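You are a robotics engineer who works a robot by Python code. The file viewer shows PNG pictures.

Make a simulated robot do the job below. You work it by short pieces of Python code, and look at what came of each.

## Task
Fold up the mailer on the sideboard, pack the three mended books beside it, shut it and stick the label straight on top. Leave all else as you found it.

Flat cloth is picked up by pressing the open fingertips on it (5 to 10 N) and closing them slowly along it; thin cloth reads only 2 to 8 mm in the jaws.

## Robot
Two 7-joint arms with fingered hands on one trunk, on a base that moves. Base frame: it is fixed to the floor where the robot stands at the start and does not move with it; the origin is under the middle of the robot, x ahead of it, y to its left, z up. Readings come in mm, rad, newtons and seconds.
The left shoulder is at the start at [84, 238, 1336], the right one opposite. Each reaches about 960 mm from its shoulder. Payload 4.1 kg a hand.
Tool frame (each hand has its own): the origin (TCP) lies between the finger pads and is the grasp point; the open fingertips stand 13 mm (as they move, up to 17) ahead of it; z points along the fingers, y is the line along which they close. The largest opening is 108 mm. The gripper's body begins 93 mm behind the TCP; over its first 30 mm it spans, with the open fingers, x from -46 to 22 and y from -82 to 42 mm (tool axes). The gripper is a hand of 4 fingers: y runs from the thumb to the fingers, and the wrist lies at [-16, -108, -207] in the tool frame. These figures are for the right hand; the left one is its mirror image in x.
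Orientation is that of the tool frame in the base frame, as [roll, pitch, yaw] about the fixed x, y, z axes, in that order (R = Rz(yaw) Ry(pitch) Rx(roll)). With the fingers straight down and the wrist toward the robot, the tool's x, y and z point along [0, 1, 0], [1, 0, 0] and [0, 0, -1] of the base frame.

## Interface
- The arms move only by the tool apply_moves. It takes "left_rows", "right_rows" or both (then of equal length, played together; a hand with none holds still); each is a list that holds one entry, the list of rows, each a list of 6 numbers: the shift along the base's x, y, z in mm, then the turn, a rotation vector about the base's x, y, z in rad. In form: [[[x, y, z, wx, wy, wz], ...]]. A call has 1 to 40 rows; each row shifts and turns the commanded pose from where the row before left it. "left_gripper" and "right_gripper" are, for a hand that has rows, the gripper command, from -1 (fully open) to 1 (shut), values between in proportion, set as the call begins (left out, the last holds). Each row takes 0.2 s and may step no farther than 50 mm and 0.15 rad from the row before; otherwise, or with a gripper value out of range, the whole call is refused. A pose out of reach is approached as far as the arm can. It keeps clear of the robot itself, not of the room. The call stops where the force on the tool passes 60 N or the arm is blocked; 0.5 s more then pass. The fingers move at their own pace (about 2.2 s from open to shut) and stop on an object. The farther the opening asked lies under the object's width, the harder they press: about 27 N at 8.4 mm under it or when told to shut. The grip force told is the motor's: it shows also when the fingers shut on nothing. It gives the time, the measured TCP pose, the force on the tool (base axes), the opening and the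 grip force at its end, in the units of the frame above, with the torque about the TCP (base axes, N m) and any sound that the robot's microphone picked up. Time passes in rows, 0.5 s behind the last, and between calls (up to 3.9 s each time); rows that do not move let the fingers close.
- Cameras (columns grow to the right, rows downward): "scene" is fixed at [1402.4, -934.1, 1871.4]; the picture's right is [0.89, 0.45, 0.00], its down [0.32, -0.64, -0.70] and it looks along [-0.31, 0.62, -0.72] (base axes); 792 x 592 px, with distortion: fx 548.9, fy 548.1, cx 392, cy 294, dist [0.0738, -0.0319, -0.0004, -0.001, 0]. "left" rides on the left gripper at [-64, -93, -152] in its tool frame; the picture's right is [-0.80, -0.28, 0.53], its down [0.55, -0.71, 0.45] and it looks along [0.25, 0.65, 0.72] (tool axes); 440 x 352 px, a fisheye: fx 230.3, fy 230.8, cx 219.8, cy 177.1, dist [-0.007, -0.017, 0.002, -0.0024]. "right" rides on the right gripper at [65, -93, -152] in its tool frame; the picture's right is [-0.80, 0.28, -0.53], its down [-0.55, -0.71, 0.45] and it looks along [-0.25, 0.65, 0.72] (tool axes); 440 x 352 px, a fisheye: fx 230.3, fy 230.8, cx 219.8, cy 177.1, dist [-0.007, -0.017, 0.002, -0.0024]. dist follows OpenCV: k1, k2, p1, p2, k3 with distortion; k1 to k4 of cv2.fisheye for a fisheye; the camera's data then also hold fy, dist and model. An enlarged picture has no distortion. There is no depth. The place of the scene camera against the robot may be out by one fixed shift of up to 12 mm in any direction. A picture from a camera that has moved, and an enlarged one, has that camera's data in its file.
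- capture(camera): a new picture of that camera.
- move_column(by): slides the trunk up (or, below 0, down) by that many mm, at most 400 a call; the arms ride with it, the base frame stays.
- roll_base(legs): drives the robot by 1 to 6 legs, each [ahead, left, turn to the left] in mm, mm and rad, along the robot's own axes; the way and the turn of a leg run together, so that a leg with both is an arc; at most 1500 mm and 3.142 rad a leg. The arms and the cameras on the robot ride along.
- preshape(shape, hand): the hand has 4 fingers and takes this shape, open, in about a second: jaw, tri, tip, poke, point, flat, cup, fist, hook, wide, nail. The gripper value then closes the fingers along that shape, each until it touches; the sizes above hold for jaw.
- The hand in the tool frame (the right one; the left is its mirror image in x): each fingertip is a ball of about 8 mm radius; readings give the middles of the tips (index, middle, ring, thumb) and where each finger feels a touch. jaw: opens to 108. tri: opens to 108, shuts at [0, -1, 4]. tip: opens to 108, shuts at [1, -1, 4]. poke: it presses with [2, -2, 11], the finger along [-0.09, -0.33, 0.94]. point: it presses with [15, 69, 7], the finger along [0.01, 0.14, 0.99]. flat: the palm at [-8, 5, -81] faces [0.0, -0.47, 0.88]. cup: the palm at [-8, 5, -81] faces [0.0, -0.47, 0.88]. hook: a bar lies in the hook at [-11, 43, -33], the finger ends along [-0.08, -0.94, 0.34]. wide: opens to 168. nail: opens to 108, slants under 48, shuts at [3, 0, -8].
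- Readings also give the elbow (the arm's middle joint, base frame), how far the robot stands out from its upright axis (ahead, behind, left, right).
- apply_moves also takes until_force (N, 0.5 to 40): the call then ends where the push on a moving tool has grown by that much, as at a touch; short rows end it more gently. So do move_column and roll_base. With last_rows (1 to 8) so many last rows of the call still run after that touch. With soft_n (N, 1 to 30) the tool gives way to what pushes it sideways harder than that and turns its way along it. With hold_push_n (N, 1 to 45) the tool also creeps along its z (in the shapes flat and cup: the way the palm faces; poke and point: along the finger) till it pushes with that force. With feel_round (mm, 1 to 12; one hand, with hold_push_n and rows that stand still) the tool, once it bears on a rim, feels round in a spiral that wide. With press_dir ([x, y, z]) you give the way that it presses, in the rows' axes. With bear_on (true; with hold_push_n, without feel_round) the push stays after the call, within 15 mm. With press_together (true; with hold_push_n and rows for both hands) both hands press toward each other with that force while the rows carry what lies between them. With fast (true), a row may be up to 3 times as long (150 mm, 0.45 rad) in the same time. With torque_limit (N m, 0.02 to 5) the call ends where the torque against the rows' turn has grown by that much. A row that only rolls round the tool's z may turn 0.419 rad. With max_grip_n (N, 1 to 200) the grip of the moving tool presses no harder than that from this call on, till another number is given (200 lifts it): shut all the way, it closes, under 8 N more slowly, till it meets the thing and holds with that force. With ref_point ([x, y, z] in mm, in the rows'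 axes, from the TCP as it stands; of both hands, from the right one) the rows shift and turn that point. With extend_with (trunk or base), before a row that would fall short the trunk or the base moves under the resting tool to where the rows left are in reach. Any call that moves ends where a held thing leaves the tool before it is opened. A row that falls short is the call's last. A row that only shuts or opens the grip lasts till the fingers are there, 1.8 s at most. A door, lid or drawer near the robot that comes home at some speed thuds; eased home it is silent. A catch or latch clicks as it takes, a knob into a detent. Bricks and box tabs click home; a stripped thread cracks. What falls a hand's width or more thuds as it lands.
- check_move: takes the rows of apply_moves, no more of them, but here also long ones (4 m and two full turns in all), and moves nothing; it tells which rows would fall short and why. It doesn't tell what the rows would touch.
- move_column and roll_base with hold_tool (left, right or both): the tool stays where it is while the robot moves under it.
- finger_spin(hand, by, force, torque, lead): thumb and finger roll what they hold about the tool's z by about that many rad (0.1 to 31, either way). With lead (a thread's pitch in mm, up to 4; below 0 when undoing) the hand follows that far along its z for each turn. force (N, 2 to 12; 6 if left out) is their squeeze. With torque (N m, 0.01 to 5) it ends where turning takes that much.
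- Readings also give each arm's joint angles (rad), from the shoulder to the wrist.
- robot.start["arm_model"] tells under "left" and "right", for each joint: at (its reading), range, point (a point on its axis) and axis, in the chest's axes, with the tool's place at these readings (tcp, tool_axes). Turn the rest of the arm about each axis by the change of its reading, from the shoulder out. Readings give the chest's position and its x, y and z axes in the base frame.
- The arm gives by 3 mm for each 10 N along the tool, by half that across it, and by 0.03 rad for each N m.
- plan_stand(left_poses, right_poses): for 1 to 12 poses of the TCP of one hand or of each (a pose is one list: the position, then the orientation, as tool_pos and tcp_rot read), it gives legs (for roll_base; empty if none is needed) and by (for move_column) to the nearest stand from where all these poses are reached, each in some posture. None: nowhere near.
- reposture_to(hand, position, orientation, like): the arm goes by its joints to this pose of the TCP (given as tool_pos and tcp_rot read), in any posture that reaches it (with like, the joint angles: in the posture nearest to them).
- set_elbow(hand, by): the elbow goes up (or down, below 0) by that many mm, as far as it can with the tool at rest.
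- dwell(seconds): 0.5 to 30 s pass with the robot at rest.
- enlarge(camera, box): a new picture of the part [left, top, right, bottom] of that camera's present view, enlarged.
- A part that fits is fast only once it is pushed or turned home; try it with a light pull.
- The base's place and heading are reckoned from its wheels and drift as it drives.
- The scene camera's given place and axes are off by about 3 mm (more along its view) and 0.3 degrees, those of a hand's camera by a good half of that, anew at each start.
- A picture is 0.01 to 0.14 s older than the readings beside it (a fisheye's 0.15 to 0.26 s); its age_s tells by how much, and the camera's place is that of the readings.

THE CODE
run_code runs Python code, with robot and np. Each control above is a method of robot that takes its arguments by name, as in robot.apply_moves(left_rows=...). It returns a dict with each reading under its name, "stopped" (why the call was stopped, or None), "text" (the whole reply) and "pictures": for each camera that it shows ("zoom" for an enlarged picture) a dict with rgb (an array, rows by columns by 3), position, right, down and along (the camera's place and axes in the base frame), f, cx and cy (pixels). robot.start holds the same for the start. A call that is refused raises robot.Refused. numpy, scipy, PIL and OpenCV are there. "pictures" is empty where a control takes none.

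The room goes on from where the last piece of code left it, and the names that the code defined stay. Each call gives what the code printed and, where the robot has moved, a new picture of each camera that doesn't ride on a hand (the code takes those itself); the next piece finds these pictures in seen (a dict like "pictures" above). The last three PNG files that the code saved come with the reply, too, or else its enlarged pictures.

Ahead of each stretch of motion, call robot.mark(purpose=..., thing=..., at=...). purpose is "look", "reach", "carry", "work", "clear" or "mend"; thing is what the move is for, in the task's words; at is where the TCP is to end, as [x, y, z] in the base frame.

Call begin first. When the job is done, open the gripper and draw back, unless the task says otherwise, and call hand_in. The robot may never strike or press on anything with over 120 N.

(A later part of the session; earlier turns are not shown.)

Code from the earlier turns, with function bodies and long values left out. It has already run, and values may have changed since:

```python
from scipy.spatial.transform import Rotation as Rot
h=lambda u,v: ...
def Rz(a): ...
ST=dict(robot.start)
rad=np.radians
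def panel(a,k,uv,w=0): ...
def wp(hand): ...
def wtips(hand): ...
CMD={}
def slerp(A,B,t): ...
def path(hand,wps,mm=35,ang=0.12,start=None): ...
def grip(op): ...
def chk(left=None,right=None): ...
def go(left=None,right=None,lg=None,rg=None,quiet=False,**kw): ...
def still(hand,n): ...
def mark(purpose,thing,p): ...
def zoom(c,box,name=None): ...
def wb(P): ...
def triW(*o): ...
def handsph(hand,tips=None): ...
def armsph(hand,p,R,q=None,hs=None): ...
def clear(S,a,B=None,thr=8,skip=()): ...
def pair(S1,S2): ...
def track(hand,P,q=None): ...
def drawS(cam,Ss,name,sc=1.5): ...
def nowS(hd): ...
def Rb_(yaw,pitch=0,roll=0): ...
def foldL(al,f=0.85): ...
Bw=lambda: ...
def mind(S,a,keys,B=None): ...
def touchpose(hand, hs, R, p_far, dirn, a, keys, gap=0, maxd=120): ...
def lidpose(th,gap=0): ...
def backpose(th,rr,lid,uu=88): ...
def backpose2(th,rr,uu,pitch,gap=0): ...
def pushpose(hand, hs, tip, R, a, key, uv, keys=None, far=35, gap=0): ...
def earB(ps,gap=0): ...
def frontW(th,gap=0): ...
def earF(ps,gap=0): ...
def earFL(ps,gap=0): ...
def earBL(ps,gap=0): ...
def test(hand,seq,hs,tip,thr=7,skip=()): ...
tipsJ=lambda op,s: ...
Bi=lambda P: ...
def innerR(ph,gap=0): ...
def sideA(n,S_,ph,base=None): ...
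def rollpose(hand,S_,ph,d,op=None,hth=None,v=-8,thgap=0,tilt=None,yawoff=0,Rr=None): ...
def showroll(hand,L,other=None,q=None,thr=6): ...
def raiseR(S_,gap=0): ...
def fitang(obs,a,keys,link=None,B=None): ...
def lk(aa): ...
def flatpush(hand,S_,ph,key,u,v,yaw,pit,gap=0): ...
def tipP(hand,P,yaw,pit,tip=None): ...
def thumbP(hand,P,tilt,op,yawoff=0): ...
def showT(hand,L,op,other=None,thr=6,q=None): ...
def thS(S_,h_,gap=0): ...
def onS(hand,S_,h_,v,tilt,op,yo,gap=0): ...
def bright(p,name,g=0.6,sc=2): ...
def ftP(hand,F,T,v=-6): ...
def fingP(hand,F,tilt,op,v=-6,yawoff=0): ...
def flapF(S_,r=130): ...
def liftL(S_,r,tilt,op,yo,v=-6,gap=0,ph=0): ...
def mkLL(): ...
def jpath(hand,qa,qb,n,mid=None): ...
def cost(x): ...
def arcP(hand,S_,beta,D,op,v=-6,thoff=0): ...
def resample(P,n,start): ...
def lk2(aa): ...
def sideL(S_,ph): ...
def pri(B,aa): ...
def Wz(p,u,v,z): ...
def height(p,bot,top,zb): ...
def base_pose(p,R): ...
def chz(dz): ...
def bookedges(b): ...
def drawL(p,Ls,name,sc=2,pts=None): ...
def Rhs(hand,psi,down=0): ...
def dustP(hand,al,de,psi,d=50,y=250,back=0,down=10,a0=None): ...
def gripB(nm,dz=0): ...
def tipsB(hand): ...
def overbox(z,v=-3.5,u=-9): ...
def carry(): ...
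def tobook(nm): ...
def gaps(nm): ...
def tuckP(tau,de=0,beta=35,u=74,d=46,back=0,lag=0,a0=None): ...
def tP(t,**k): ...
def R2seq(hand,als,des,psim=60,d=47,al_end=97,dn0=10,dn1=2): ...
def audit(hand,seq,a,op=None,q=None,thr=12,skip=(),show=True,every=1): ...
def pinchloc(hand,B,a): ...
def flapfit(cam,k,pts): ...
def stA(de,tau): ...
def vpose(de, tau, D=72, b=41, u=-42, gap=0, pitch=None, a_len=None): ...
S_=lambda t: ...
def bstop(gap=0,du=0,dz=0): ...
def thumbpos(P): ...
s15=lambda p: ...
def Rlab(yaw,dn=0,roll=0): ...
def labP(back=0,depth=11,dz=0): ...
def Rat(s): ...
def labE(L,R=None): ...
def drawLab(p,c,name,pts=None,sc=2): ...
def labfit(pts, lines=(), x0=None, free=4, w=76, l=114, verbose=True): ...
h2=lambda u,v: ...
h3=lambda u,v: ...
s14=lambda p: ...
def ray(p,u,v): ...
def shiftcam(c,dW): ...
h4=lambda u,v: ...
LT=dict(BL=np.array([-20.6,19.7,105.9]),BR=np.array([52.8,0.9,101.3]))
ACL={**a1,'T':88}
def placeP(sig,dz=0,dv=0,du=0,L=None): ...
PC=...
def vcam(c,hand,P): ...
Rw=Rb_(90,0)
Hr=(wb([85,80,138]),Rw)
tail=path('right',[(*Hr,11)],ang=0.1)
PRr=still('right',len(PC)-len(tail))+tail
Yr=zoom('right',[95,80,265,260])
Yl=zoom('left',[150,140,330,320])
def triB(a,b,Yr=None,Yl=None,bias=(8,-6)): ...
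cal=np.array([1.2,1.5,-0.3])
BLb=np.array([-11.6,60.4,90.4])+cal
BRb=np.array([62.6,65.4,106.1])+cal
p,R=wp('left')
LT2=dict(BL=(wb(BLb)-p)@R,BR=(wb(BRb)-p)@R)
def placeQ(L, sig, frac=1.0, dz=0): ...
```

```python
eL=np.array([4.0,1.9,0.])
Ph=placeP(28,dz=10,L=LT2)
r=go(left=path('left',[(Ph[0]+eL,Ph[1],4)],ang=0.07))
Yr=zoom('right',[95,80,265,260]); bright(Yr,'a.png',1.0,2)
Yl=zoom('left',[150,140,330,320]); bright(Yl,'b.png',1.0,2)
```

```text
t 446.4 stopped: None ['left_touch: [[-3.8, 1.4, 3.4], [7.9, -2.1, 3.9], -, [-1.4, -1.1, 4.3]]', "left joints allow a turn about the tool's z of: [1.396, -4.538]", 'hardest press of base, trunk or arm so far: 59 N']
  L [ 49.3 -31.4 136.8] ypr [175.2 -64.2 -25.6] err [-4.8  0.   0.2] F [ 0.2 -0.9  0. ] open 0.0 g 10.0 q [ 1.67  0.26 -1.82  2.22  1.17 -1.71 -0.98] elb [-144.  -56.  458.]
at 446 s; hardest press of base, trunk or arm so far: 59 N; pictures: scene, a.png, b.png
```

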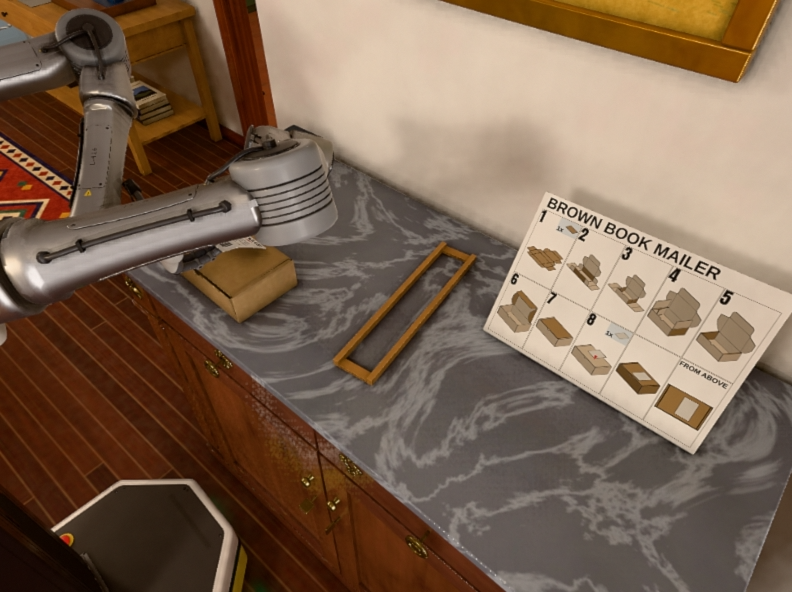

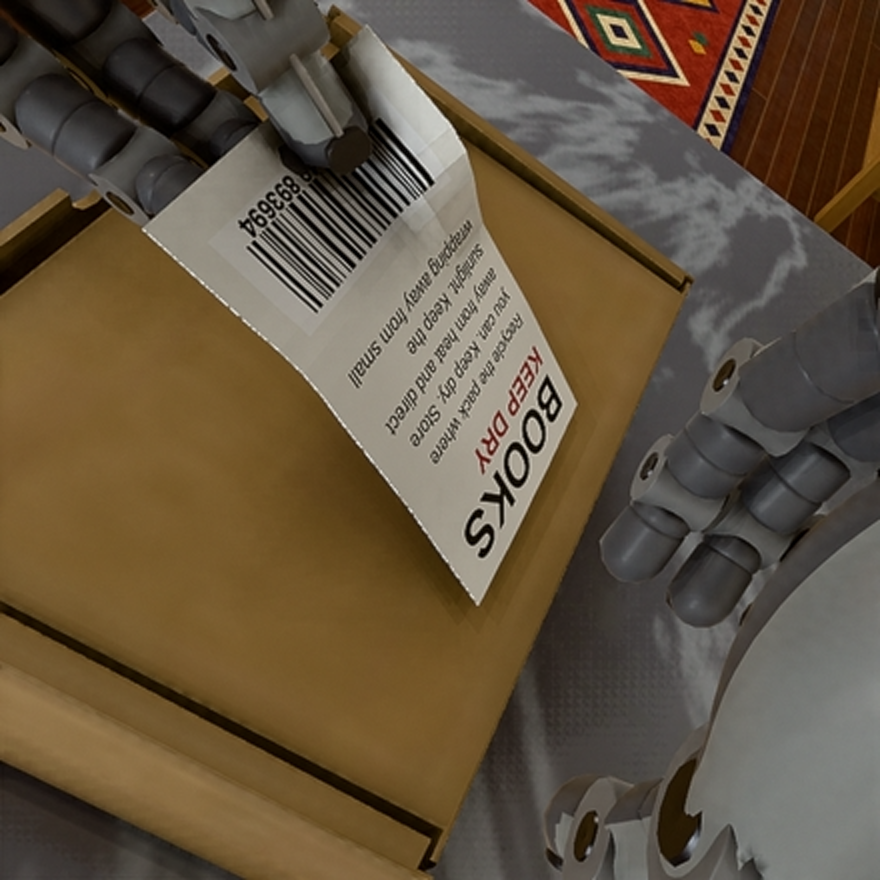

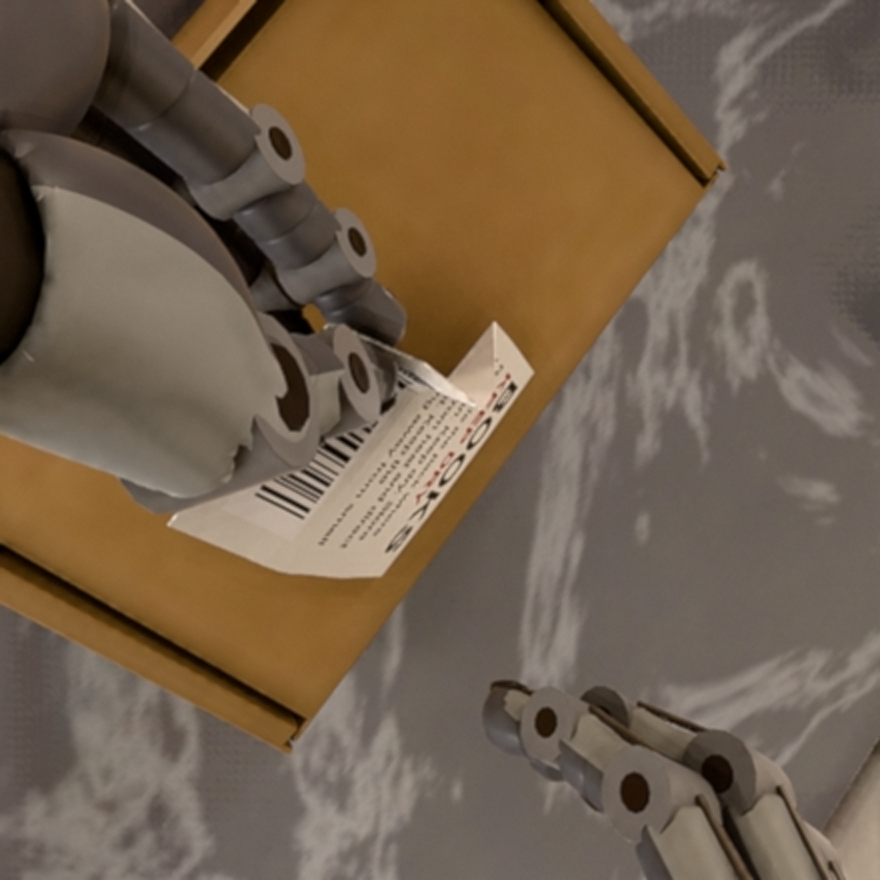

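```python
M={}
for k,a,b in (('lidBL',(686,292),(709,186)),('lidBR',(446,826),(305,722)),('BL',(577,404),(534,373)),('BR',(478,605),(381,577)),('FR',(144,230),(166,524)),('FL',(368,25),(398,348)),('R1',(303,378),(282,572))):
    M[k],e=triB(a,b,Yr,Yl); print(k,M[k],e)
print(Bi(wtips('left')).round(1))
e=M['BR']-M['BL']; print('far edge yaw',np.degrees(np.arctan2(e[1],e[0])),'lid edge yaw',np.degrees(np.arctan2(*(M['lidBR']-M['lidBL'])[[1,0]])),'right edge yaw',-np.degrees(np.arctan2(*(M['BR']-M['FR'])[[0,1]])))
print(ST['right_fingertips'])
```

```text
lidBL [-107.7   76.6   71.6] [1.8, 1.8]
lidBR [106.5  74.7  74.4] [1.7, 1.7]
BL [-19.   56.9  81.5] [1.5, 1.5]
BR [57.1 57.5 81.3] [1.1, 1.1]
FR [ 59.  -41.  136.8] [1.9, 1.9]
FL [  2.2 -35.8 159. ] [4.6, 4.6]
R1 [ 58.6  -4.  125. ] [1.1, 1.1]
[[  1.7 -31.5 135.6]
 [ 18.8 -32.8 127.4]
 [ 35.6 -37.3 124.7]
 [ 11.2 -29.7 141.5]]
far edge yaw 0.4517313455572226 lid edge yaw -0.5082125401353326 right edge yaw 1.105060734506962
[[8.9, 29.4, 3.8], [-10.0, 28.7, 3.6], [-27.7, 29.1, -0.2], [-2.0, -29.3, 2.5]]
at 446 s; hardest press of base, trunk or arm so far: 59 N; pictures: none, as the robot has not moved
```

```python
p,R=wp('left'); cal=np.array([0.9,1.6,-0.3])
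BLb=M['BL']+cal; BRb=M['BR']+cal; BRb[1]+=0.3
LT3=dict(BL=(wb(BLb)-p)@R,BR=(wb(BRb)-p)@R)
for sig in (22,24,26,28):
    p_,R_=placeP(sig,L=LT3); q_=track('left',[(p_,R_)])[0]
    print(sig,Bi(p_).round(1),'turn',np.degrees(Rot.from_matrix(R_@R.T).as_rotvec()).round(1),clear(armsph('left',p_,R_,q_,handsph('left',tipsJ(14,-1))),ACL,thr=20))
Rp=Rb_(79.5,0); tI=np.array([8.9,29.4,3.8]); tT=np.array([-2.0,-29.3,2.5])
def pressP(v,dz,tI=tI,tT=tT,u=21,yaw=None):
    d=tI-tT; yw=90-np.degrees(np.arctan2(d[0],d[1])) if yaw is None else yaw
    R=Rb_(yw,0); a=R@d; ax=np.cross(a,[0,0,1]); ax/=np.linalg.norm(ax)
    R=Rot.from_rotvec(-ax*np.arcsin(a[2]/np.linalg.norm(a))).as_matrix()@R
    zl=73.0-(77.3-v)*4/150
    return (wb([u,v,zl+8+dz])-R@(tI+tT)/2,R)
Pp=pressP(54,0); print([Bi(Pp[0]+Pp[1]@np.array(t)).round(1) for t in ST['right_fingertips']])
p_,R_=placeP(25,L=LT3); Sl=armsph('left',p_,R_,track('left',[(p_,R_)])[0])
print(pair(armsph('right',*Pp,track('right',[Pp])[0]),Sl))
```

```text
22 [ 11.  -40.7 115.4] turn [ 7.4  0.1 -0.7] f1-F:-4 f2-F:-3 f2-T:-1 f2-lid:-1 f1-lid:2 f1-T:3 tip2-lid:12 f0-F:12 f0-lid:17 f0-T:17 tip1-lid:19
24 [ 11.  -39.1 118.9] turn [ 5.4  0.  -0.7] f2-F:0 f1-F:1 f2-T:4 f2-lid:4 f1-lid:7 f1-T:7 tip2-lid:15 f0-F:17
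26 [ 11.  -37.4 122.2] turn [ 3.4 -0.  -0.7] f2-F:5 f1-F:6 f2-lid:8 f2-T:8 f1-lid:11 f1-T:12 tip2-lid:19
28 [ 11.  -35.6 125.6] turn [ 1.4 -0.1 -0.7] f2-F:10 f1-F:11 f2-lid:13 f2-T:13 f1-lid:15 f1-T:16
[array([-8.9, 54. , 80.4]), array([-4.7, 72.5, 80.5]), array([-1.8, 89.9, 84.2]), array([50.9, 54. , 80.4])]
f0/tip3:76
at 446 s; hardest press of base, trunk or arm so far: 59 N; pictures: none, as the robot has not moved
```

```python
eL=CMD['left'][0]-wp('left')[0]
Pd=placeP(28.5,dz=-0.5,L=LT3); dR=CMD['left'][1]@wp('left')[1].T
eR=np.array([1.3,-0.2,1.1])
PRr=path('right',[(pressP(62,40,u=40)[0]+eR,pressP(54,0)[1],14),(pressP(54.5,20)[0]+eR,pressP(54,0)[1],10)])
n=len(PRr); p0,R0_=CMD['left']
PLl=[(p0+(Pd[0]+eL-p0)*min(1,(i+1)/5),slerp(R0_,dR@Pd[1],min(1,(i+1)/5))) for i in range(n)]
r=go(left=PLl,right=PRr)
Yr=zoom('right',[110,120,290,300]); drawLab(Yr,[wb([21+x,2.3+y,73-(75-y)*4/150]) for x,y in((-38,-57),(38,-57),(38,57),(-38,57))],'a.png',tipsB('right'))
Yl=zoom('left',[150,140,330,320]); drawLab(Yl,[wb([21+x,2.3+y,73-(75-y)*4/150]) for x,y in((-38,-57),(38,-57),(38,57),(-38,57))],'b.png',tipsB('right'))
print(Bi(wtips('right')).round(1))
```

```text
t 449.1 stopped: None ['left_touch: [[-3.7, 1.0, 2.6], [7.5, -2.0, 3.2], -, [-1.6, 0.2, 3.4]]', "left joints allow a turn about the tool's z of: [1.396, -4.712]", "right joints allow a turn about the tool's z of: [0.0, 0.0]", 'hardest press of base, trunk or arm so far: 59 N']
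  L [ 49.5 -33.5 125.7] ypr [174.7 -65.2 -25.6] err [-4.4 -1.4 -0.5] F [-0.3 -1.   0.4] open 0.0 g 10.0 q [ 1.66  0.25 -1.84  2.22  1.13 -1.71 -0.97] elb [-142.  -53.  449.]
  R [ 56.8  60.4 103.9] ypr [80.9  1.   0.3] err [-1.6 -0.7 -1.2] F [-0.5 -0.4 -0.8] open 43.2 g 0.1 q [ 1.82  0.74 -2.12  1.94  1.86 -0.13 -0.18] elb [376. -84. 552.]
[[ -9.2  53.8 100.2]
 [ -4.9  72.3 100.2]
 [ -1.9  89.7 103.9]
 [ 50.6  53.5 100.4]]
at 449 s; hardest press of base, trunk or arm so far: 59 N; pictures: scene, a.png, b.png
```

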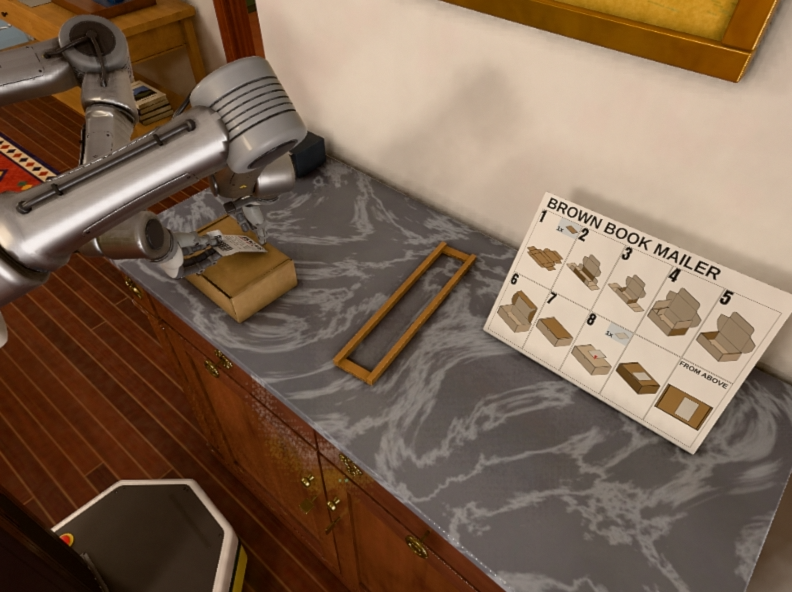

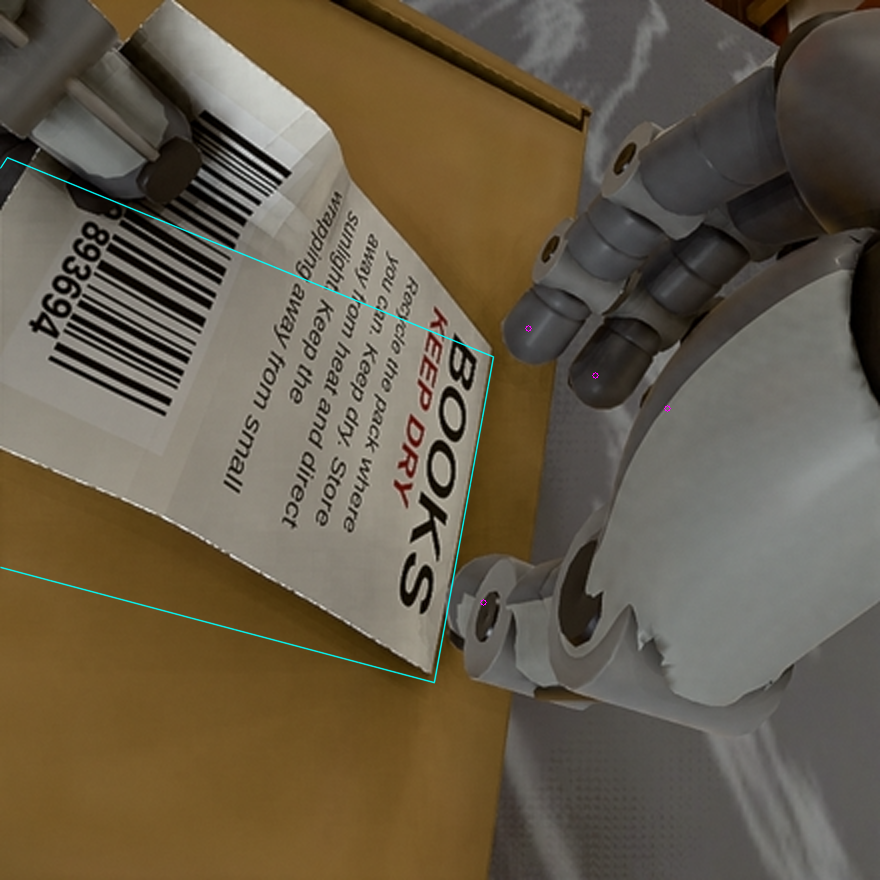

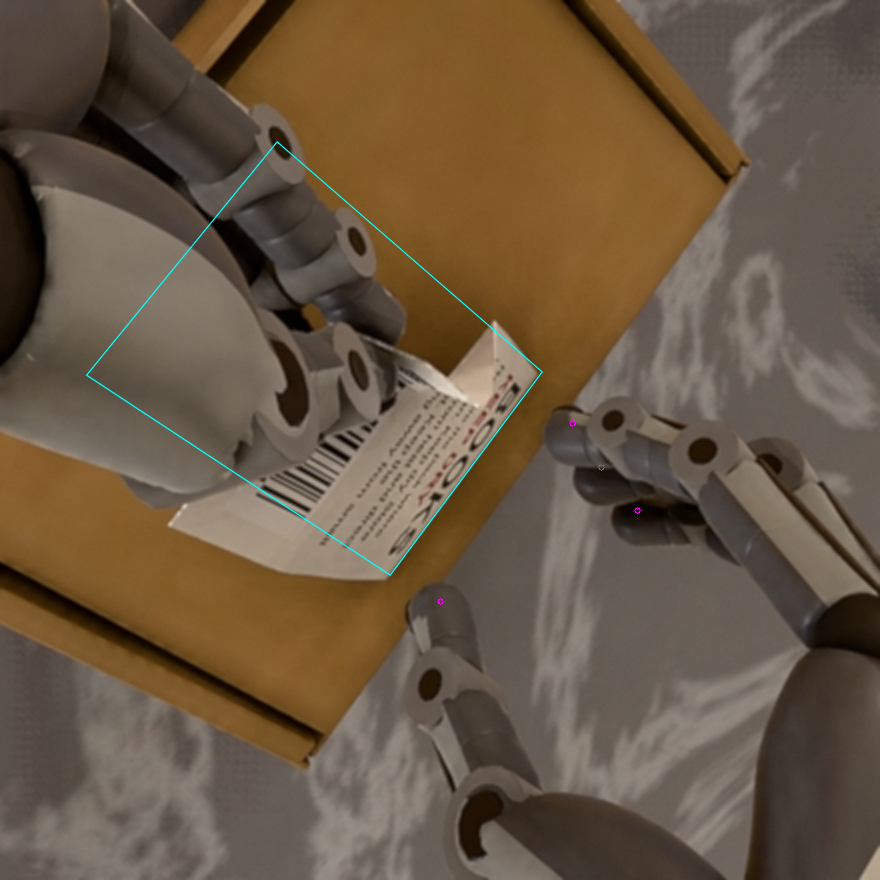

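```python
mark('work','label',pressP(54,0)[0])
eR=CMD['right'][0]-wp('right')[0]
PRr=[(pressP(54,z)[0]+eR,CMD['right'][1]) for z in (15,11,8,5.5,3,1,-1,-3,-4.5)]
p0,R0_=CMD['left']; PLl=[(p0+np.array([0,1.2,-1.8])*min(1,max(0,(i-1)/4)),R0_) for i in range(len(PRr))]
c=chk(left=PLl,right=PRr)
if 'every row is in reach' in c['text']:
    r=go(left=PLl,right=PRr,until_force=5)
    TG=[wb([21+x,2.3+y,73-(75-y)*4/150]) for x,y in((-38,-57),(38,-57),(38,57),(-38,57))]
    Yr=zoom('right',[110,120,290,300]); drawLab(Yr,TG,'a.png',tipsB('right'))
    Yl=zoom('left',[150,140,330,320]); drawLab(Yl,TG,'b.png',tipsB('right'))
    Ys=zoom('scene',[195,200,295,290]); bright(Ys,'c.png',1.1,1.4)
    print(Bi(wtips('right')).round(1))
```

```text
check 9 rows: every row is in reach
left fingertips at the last pose, as now bent (base frame): [[682.0, -345.0, 1135.0], [698.0, -352.0, 1128.0], [712.0, -361.0, 1125.0], [692.0, -347.0, 1142.0]]
right fingertips at the last pose, as now bent (base frame): [[698.0, -260.0, 1089.0], [707.0, -243.0, 1089.0], [715.0, -228.0, 1093.0], [754.0, -277.0, 1090.0]]
t 451.1 stopped: stopped in row 7 (right hand): the force on the tool changed by as much as was asked; the commanded pose now lies on the row's line, as far along as the tool got ['left_touch: [[-3.9, 1.4, 3.0], [7.7, -2.6, 4.0], -, [-0.9, 0.0, 3.4]]', 'right_touch: [-, -, -, [1.1, -32.5, 13.6]]', "left joints allow a turn about the tool's z of: [1.396, -4.538]", "right joints allow a turn about the tool's z of: [0.524, 0.0]", 'hardest press of base, trunk or arm so far: 59 N', "stopped in row 7 (right hand): the force on the tool changed by as much as was asked; the commanded pose now lies on the row's line, as far along as the tool got"]
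  L [ 48.9 -30.6 125.4] ypr [174.6 -65.2 -25.4] err [0. 0. 0.] F [ 0.9  0.2 -0.2] open 0.0 g 9.8 q [ 1.66  0.25 -1.85  2.21  1.12 -1.71 -0.98] elb [-141.  -56.  447.]
  R [57.7 62.4 88.1] ypr [80.8  0.8  0.2] err [0. 0. 0.] F [ 0.  -0.7  1.3] open 41.5 g 0.1 q [ 1.8   0.71 -2.15  1.92  1.84 -0.09 -0.17] elb [369. -79. 545.]
[[-8.1 55.9 84.3]
 [-3.8 74.3 84.4]
 [-0.8 91.8 88.1]
 [50.8 55.1 83.9]]
at 451 s; hardest press of base, trunk or arm so far: 59 N; pictures: scene, a.png, b.png, c.png
```

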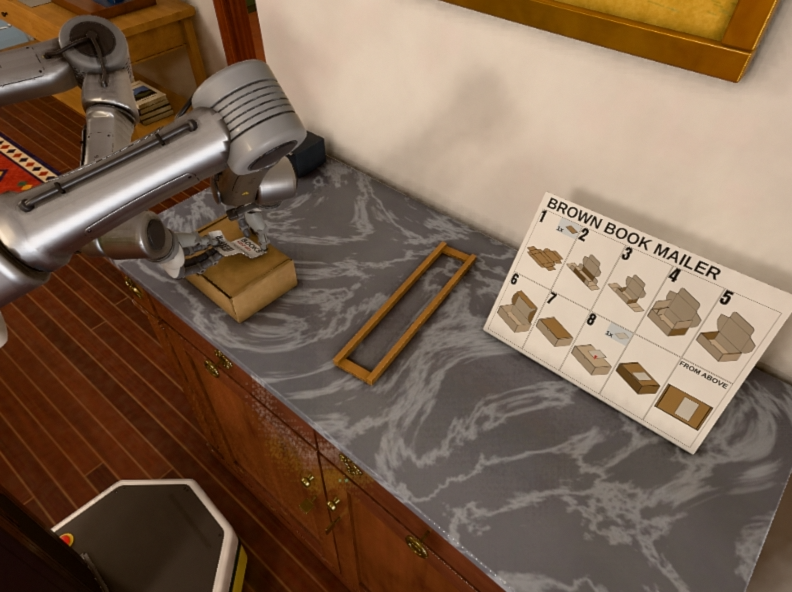

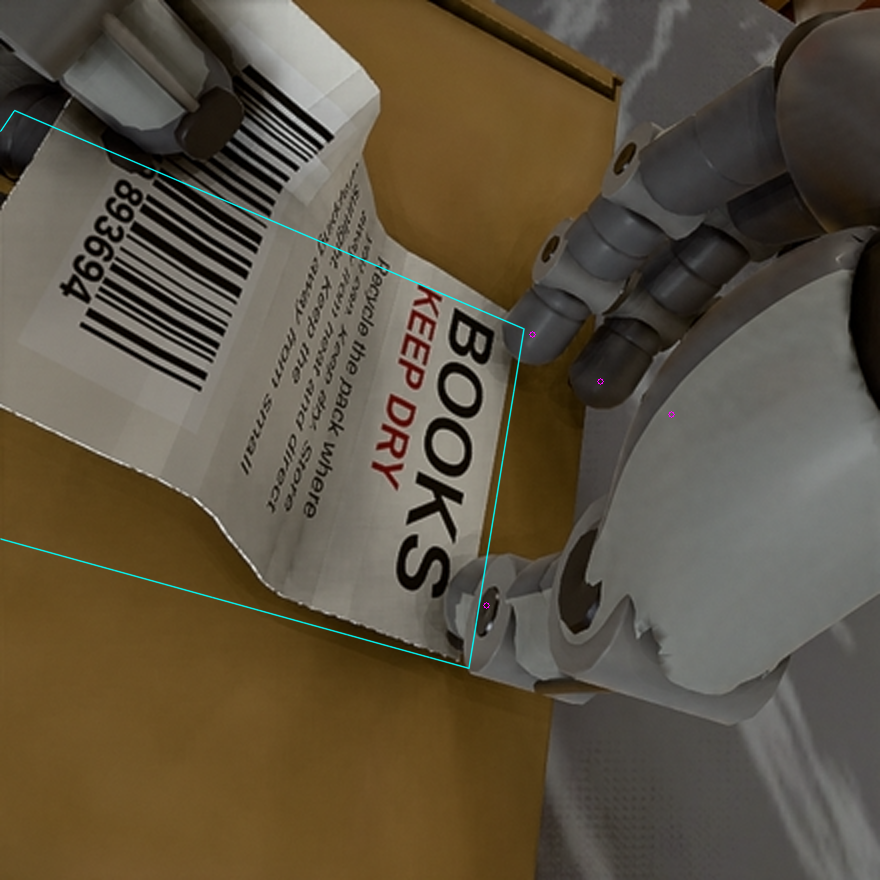

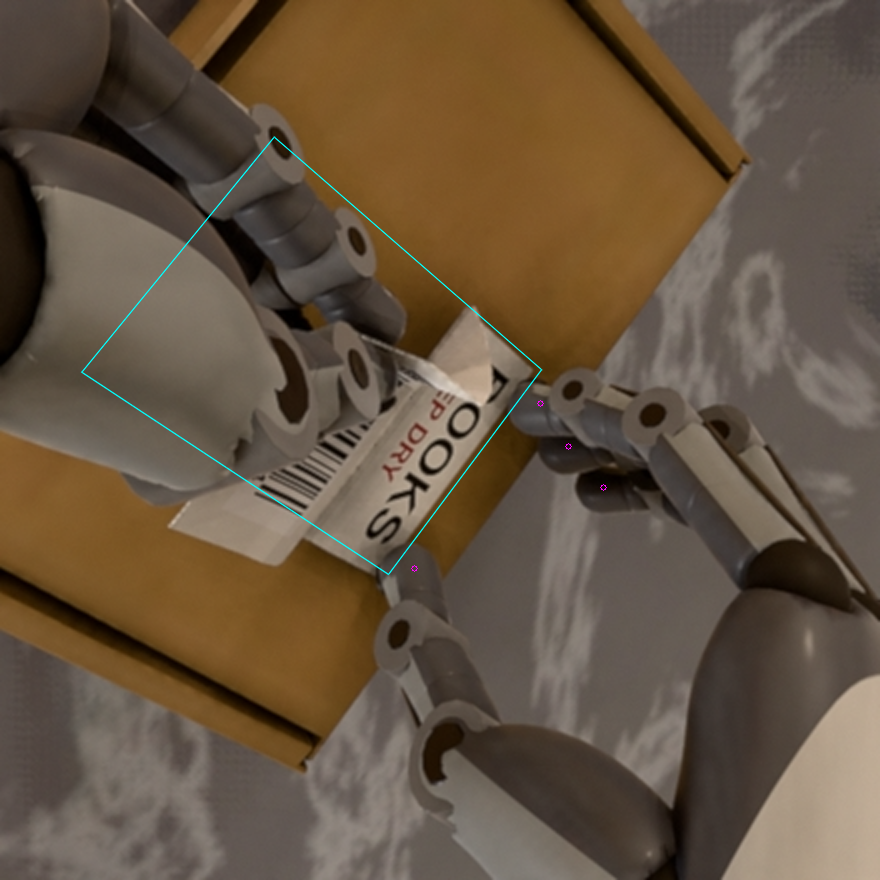

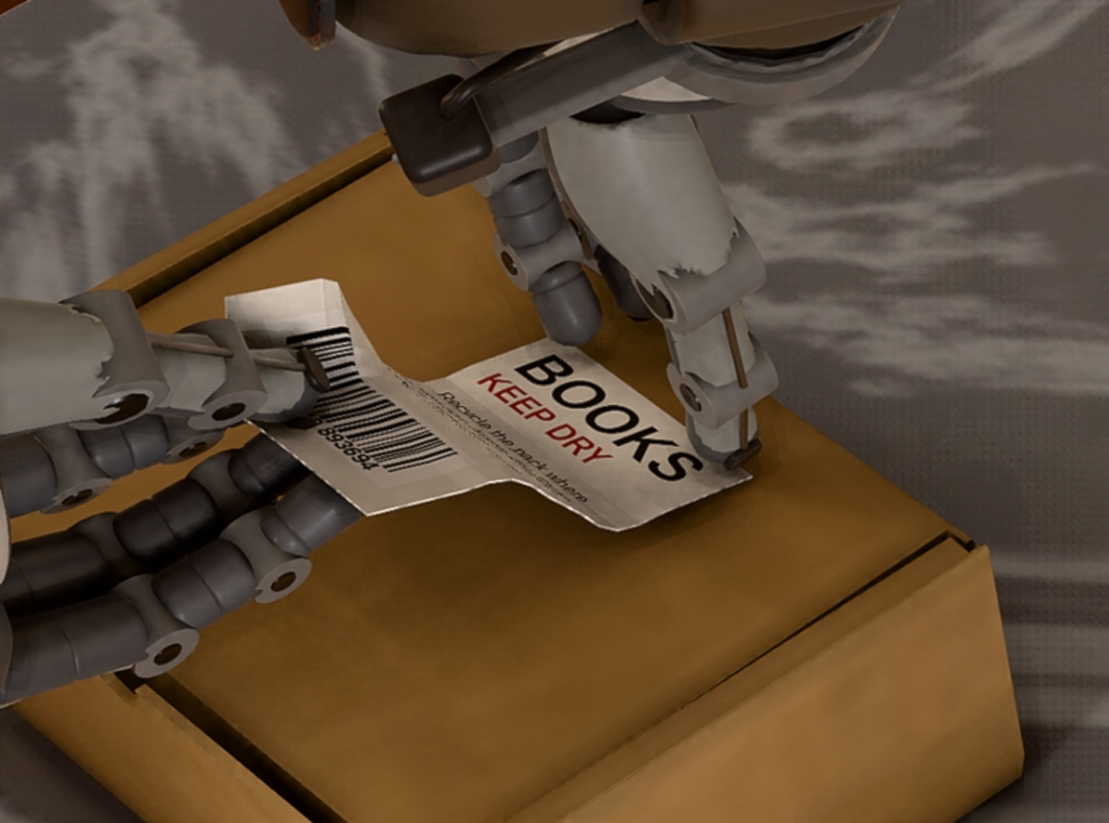

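```python
p,R=CMD['right']; th=wtips('right')[3]; Q=Rz(rad(3.2))
r=go(right=[(th+Q@(p-th),Q@R)])
r=go(right=still('right',5),hold_push_n=6,bear_on=True)
Yr=zoom('right',[110,120,290,300]); drawLab(Yr,TG,'a.png',tipsB('right'))
Yl=zoom('left',[150,140,330,320]); drawLab(Yl,TG,'b.png',tipsB('right'))
Ys=zoom('scene',[195,200,295,290]); bright(Ys,'c.png',1.1,1.4)
print(Bi(wtips('right')).round(1))
```

```text
t 451.9 stopped: None ['left_touch: [[-4.2, 1.5, 2.6], [6.7, -2.6, 4.1], -, [-1.4, 0.0, 2.6]]', 'right_touch: [-, -, -, [1.5, -32.2, 12.0]]', "right joints allow a turn about the tool's z of: [0.0, -2.967]", 'hardest press of base, trunk or arm so far: 59 N']
  R [56.9 59.7 87.7] ypr [84.   1.4  0.1] err [-0.7 -1.1 -0.4] F [0.  0.2 0.2] open 44.2 g 0.1 q [ 1.69  0.77 -1.99  1.91  1.81 -0.23 -0.25] elb [399. -78. 510.]
t 453.4 stopped: None ['left_mean force: [0.07, 0.18, -0.47]', 'left_touch: [[-4.0, 0.5, 5.1], [7.9, -2.5, 3.8], -, [-1.8, 0.0, 2.8]]', 'right_mean force: [0.64, -0.42, 5.11]', 'right_still pressing with: 6', 'right_touch: [-, -, -, [0.9, -32.9, 13.4]]', "right joints allow a turn about the tool's z of: [0.0, -2.967]", 'hardest press of base, trunk or arm so far: 59 N']
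  R [57.2 59.8 88.5] ypr [83.9  1.   0.1] err [0. 0. 0.] F [ 1.1 -0.6  6.2] open 42.3 g 0.1 q [ 1.69  0.76 -2.    1.9   1.8  -0.23 -0.25] elb [396. -80. 512.]
[[-8.6 51.6 84.7]
 [-5.3 70.3 84.9]
 [-3.2 87.9 88.7]
 [50.6 54.7 84.6]]
at 453 s; hardest press of base, trunk or arm so far: 59 N; pictures: scene, a.png, b.png, c.png
```

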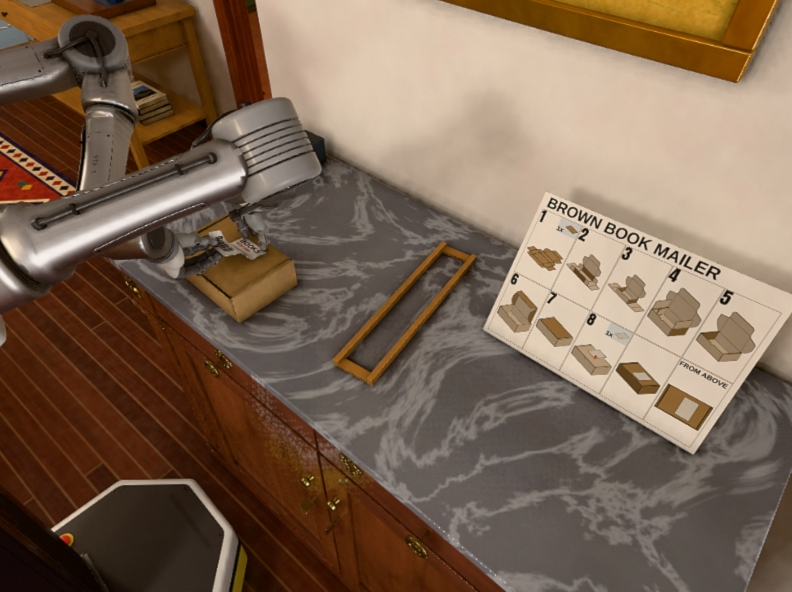

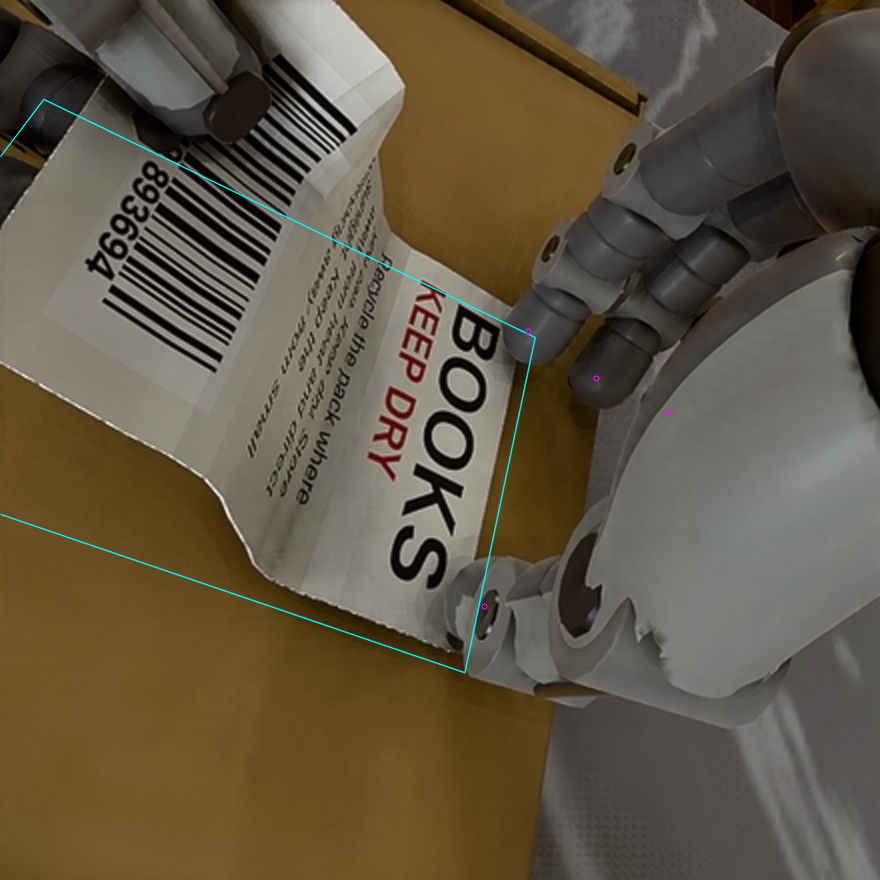

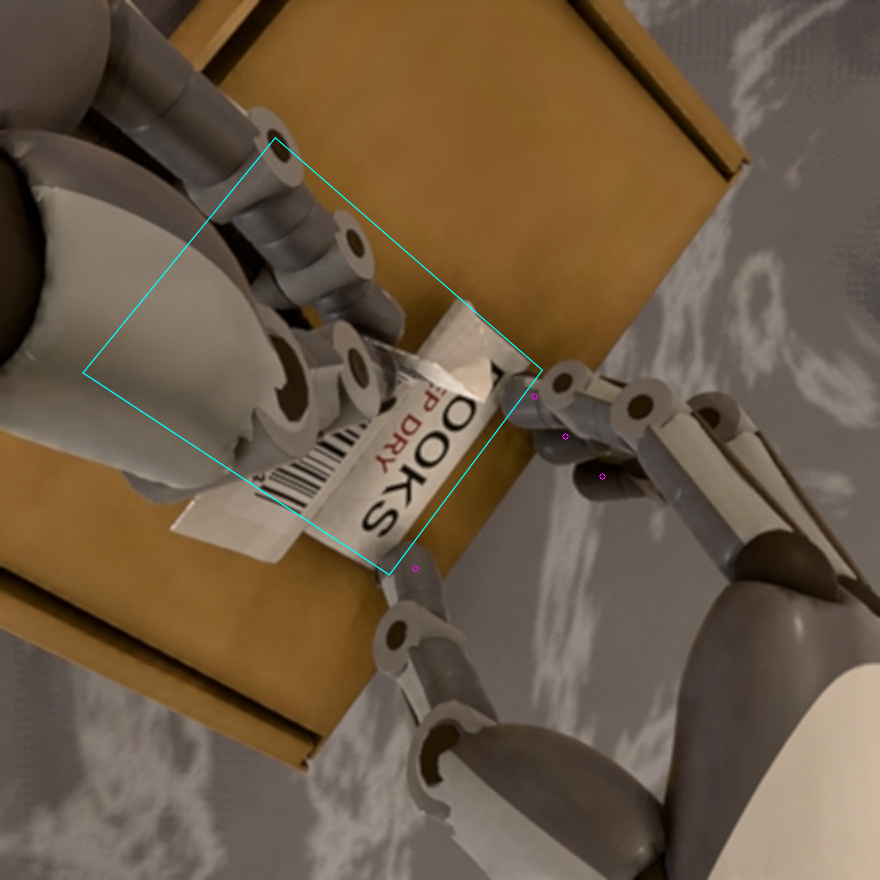

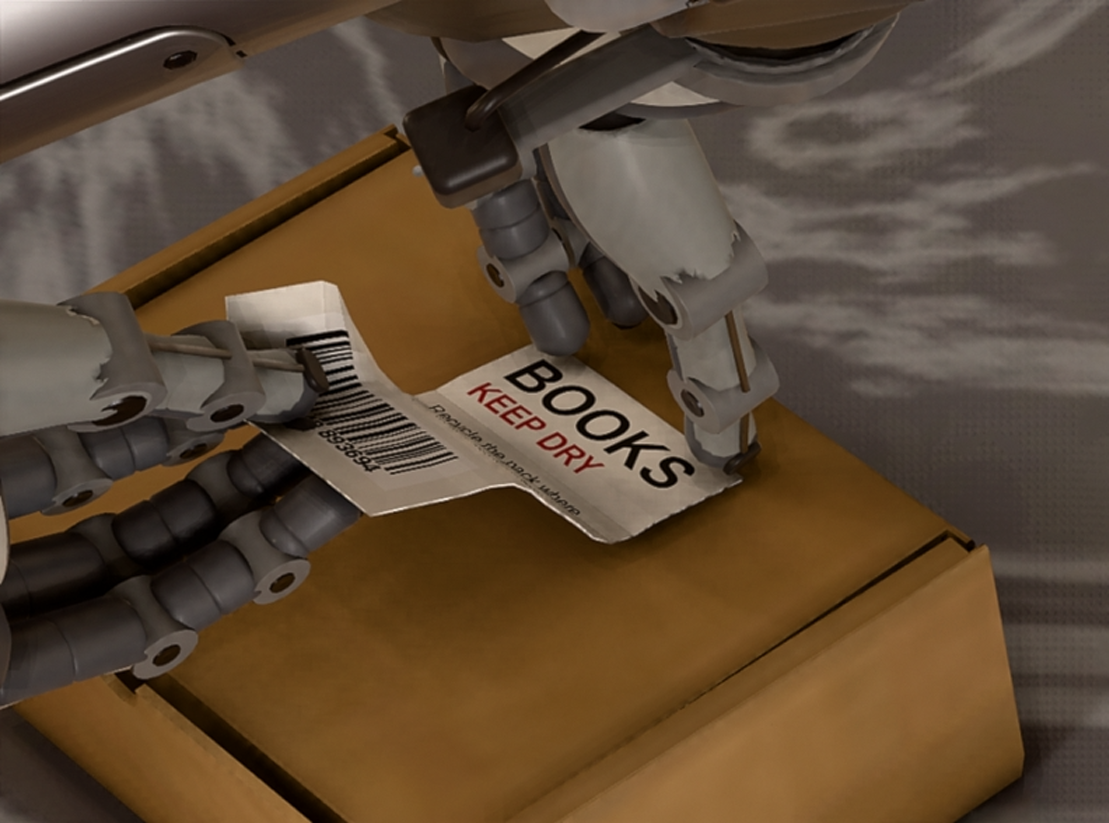

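```python
Yr=zoom('right',[160,160,260,270]); bright(Yr,'a.png',1.1,2)
Yl=zoom('left',[200,190,290,280]); bright(Yl,'b.png',1.0,2)
Ys=zoom('scene',[228,225,272,265]); bright(Ys,'c.png',1.2,1.4)
```

```text
at 453 s; hardest press of base, trunk or arm so far: 59 N; pictures: a.png, b.png, c.png
```

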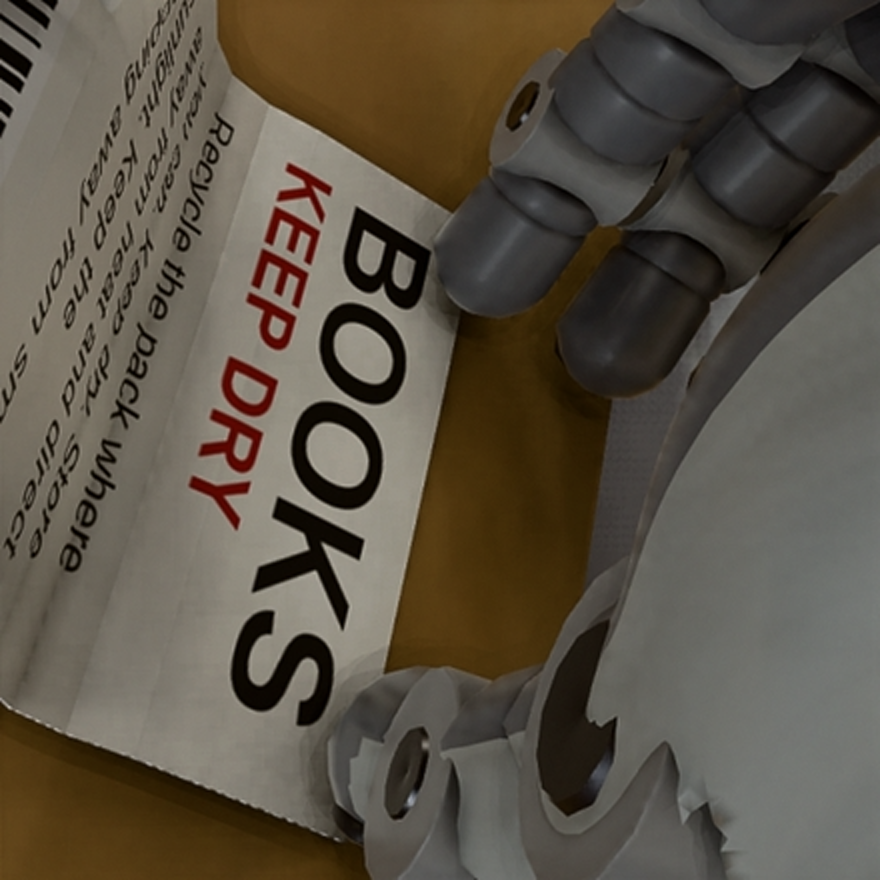

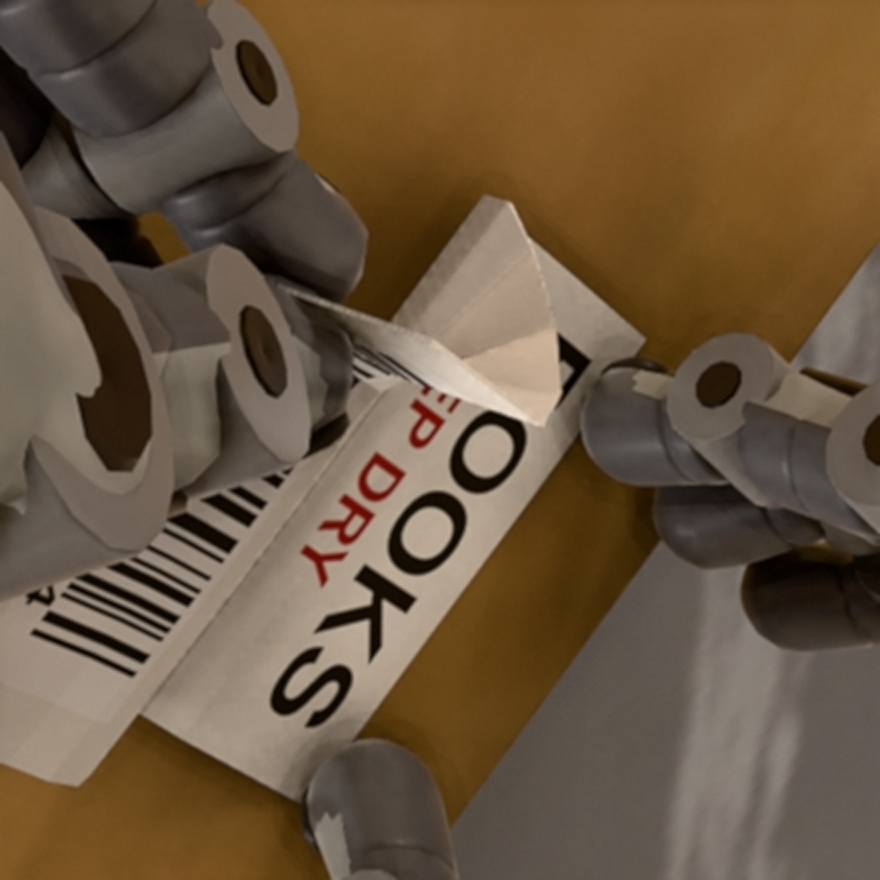

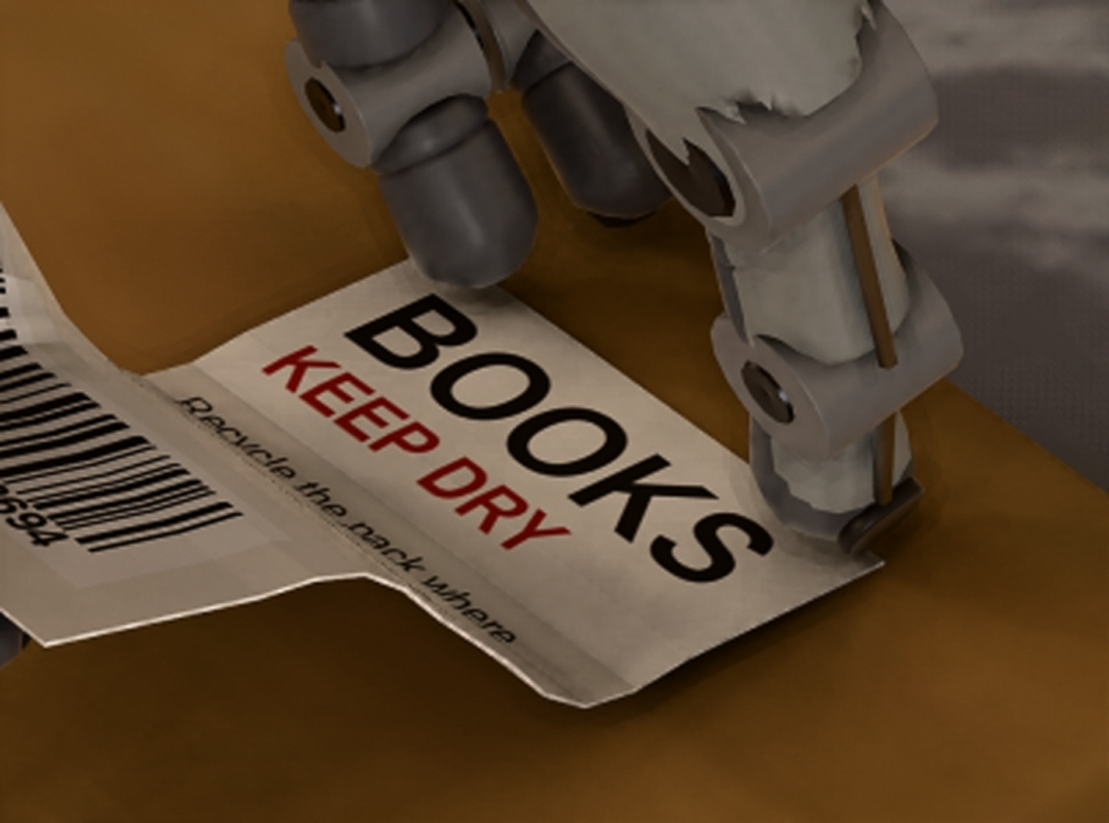

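```python
def seg(c,a,b,z):
    A,B_=Bi(Wz(c,*h(*a),z)),Bi(Wz(c,*h(*b),z)); return A[:2].round(1),B_[:2].round(1),round(float(np.degrees(np.arctan2(*(B_-A)[[1,0]]))),1)
print('R far',seg(Yr,(461,315),(385,670),75)); print('R lid',seg(Yr,(611,398),(586,590),73.5))
print('R left',seg(Yr,(272,105),(450,212),75),'right',seg(Yr,(68,733),(335,840),75))
print('L far',seg(Yl,(645,342),(358,738),75),'lid',seg(Yl,(880,240),(456,822),73.5))
print('L left',seg(Yl,(530,237),(645,342),75),'right',seg(Yl,(142,717),(300,804),75))
```

```text
R far (array([-6.6, 55.3]), array([38.9, 55.5]), 0.3)
R lid (array([-6.3, 79.2]), array([20. , 79.7]), 1.1)
R left (array([-22.3,  24.2]), array([-20.1,  50.7]), 85.3) right (array([56.1, 24.7]), array([57. , 54.1]), 88.1)
L far (array([-15.6,  52.5]), array([48.8, 53.8]), 1.2) lid (array([-48.8,  76.7]), array([51.1, 77.6]), 0.5)
L left (array([-16.,  27.]), array([-15.6,  52.5]), 89.0) right (array([61.4, 24.3]), array([59.9, 52.7]), 93.0)
at 453 s; hardest press of base, trunk or arm so far: 59 N; pictures: none, as the robot has not moved
```

```python
p,R=CMD['left']; Rk=Rlab(0,25)
PLl=[(p,R),(p+[0,-3,0],R)]+path('left',[(p+[-1,-20,1],R,8),(p+[-4,-52,6],R,14),(p+[-40,-72,26],slerp(R,Rk,.3),24),(np.array([-100,-70,185.]),Rk,32)],start=(p+[0,-3,0],R))
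qs=audit('left',PLl,ACL,op=16,thr=14,every=2); print([pair(armsph('left',*PLl[i],qs[i]),nowS('right')) for i in range(0,len(PLl),3)])
_=chk(left=PLl)
```

```text
ik short [-46. -86. 168.] 24
  ik short [-73. -78. 177.] 43
  ik short [-100.  -70.  185.] 57
0 [ 11. -34. 125.] [ 1.72  0.24 -1.9   2.2   1.15 -1.63 -0.96] arm-table 232 f2-F:9 f1-F:10 f2-lid:12 f2-T:12
2 [ 10. -42. 125.] [ 1.8   0.2  -1.95  2.21  1.18 -1.55 -0.91] arm-table 233 f2-F:8 f1-F:12 f2-lid:12 f2-T:13
4 [  9. -54. 126.] [ 1.84  0.18 -1.97  2.24  1.2  -1.51 -0.86] arm-table 234 f2-F:10 f1-F:12 f2-lid:13 f2-T:13
6 [  7. -75. 129.] [ 1.89  0.15 -1.97  2.29  1.23 -1.5  -0.79] arm-table 240 
8 [-13. -95. 141.] [ 1.92  0.19 -1.98  2.41  1.19 -1.47 -0.67] arm-table 262 
10 [-58. -95. 159.] [ 2.63 -0.13 -2.55  2.49  0.51 -0.5   0.19] arm-table 287 
12 [-112.  -77.  176.] [ 2.35  0.26 -2.55  2.49  0.64 -0.7  -0.19] arm-table 294 
13 [-139.  -68.  184.] [ 2.22  0.5  -2.55  2.49  0.59 -0.75 -0.36] arm-table 304 
left least arm-table 232
['tip0/f0:69', 'tip3/f0:83', 'tip3/palm:107', 'tip3/f0:135', 'tip2/f0:133']
check 14 rows: left hand would fall short: row 11, 12, 13, 14 (row 11: joint 4 at its end (1 is at the shoulder); short by 30.0 mm and 0.087 rad; another posture of the arm reaches the last pose; with extend_with the robot looks for a place from which the rows are in reach)
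left fingertips at the last pose, as now bent (base frame): [[530.0, -335.0, 1191.0], [547.0, -340.0, 1192.0], [562.0, -348.0, 1196.0], [536.0, -334.0, 1200.0]]
at 453 s; hardest press of base, trunk or arm so far: 59 N; pictures: scene
```

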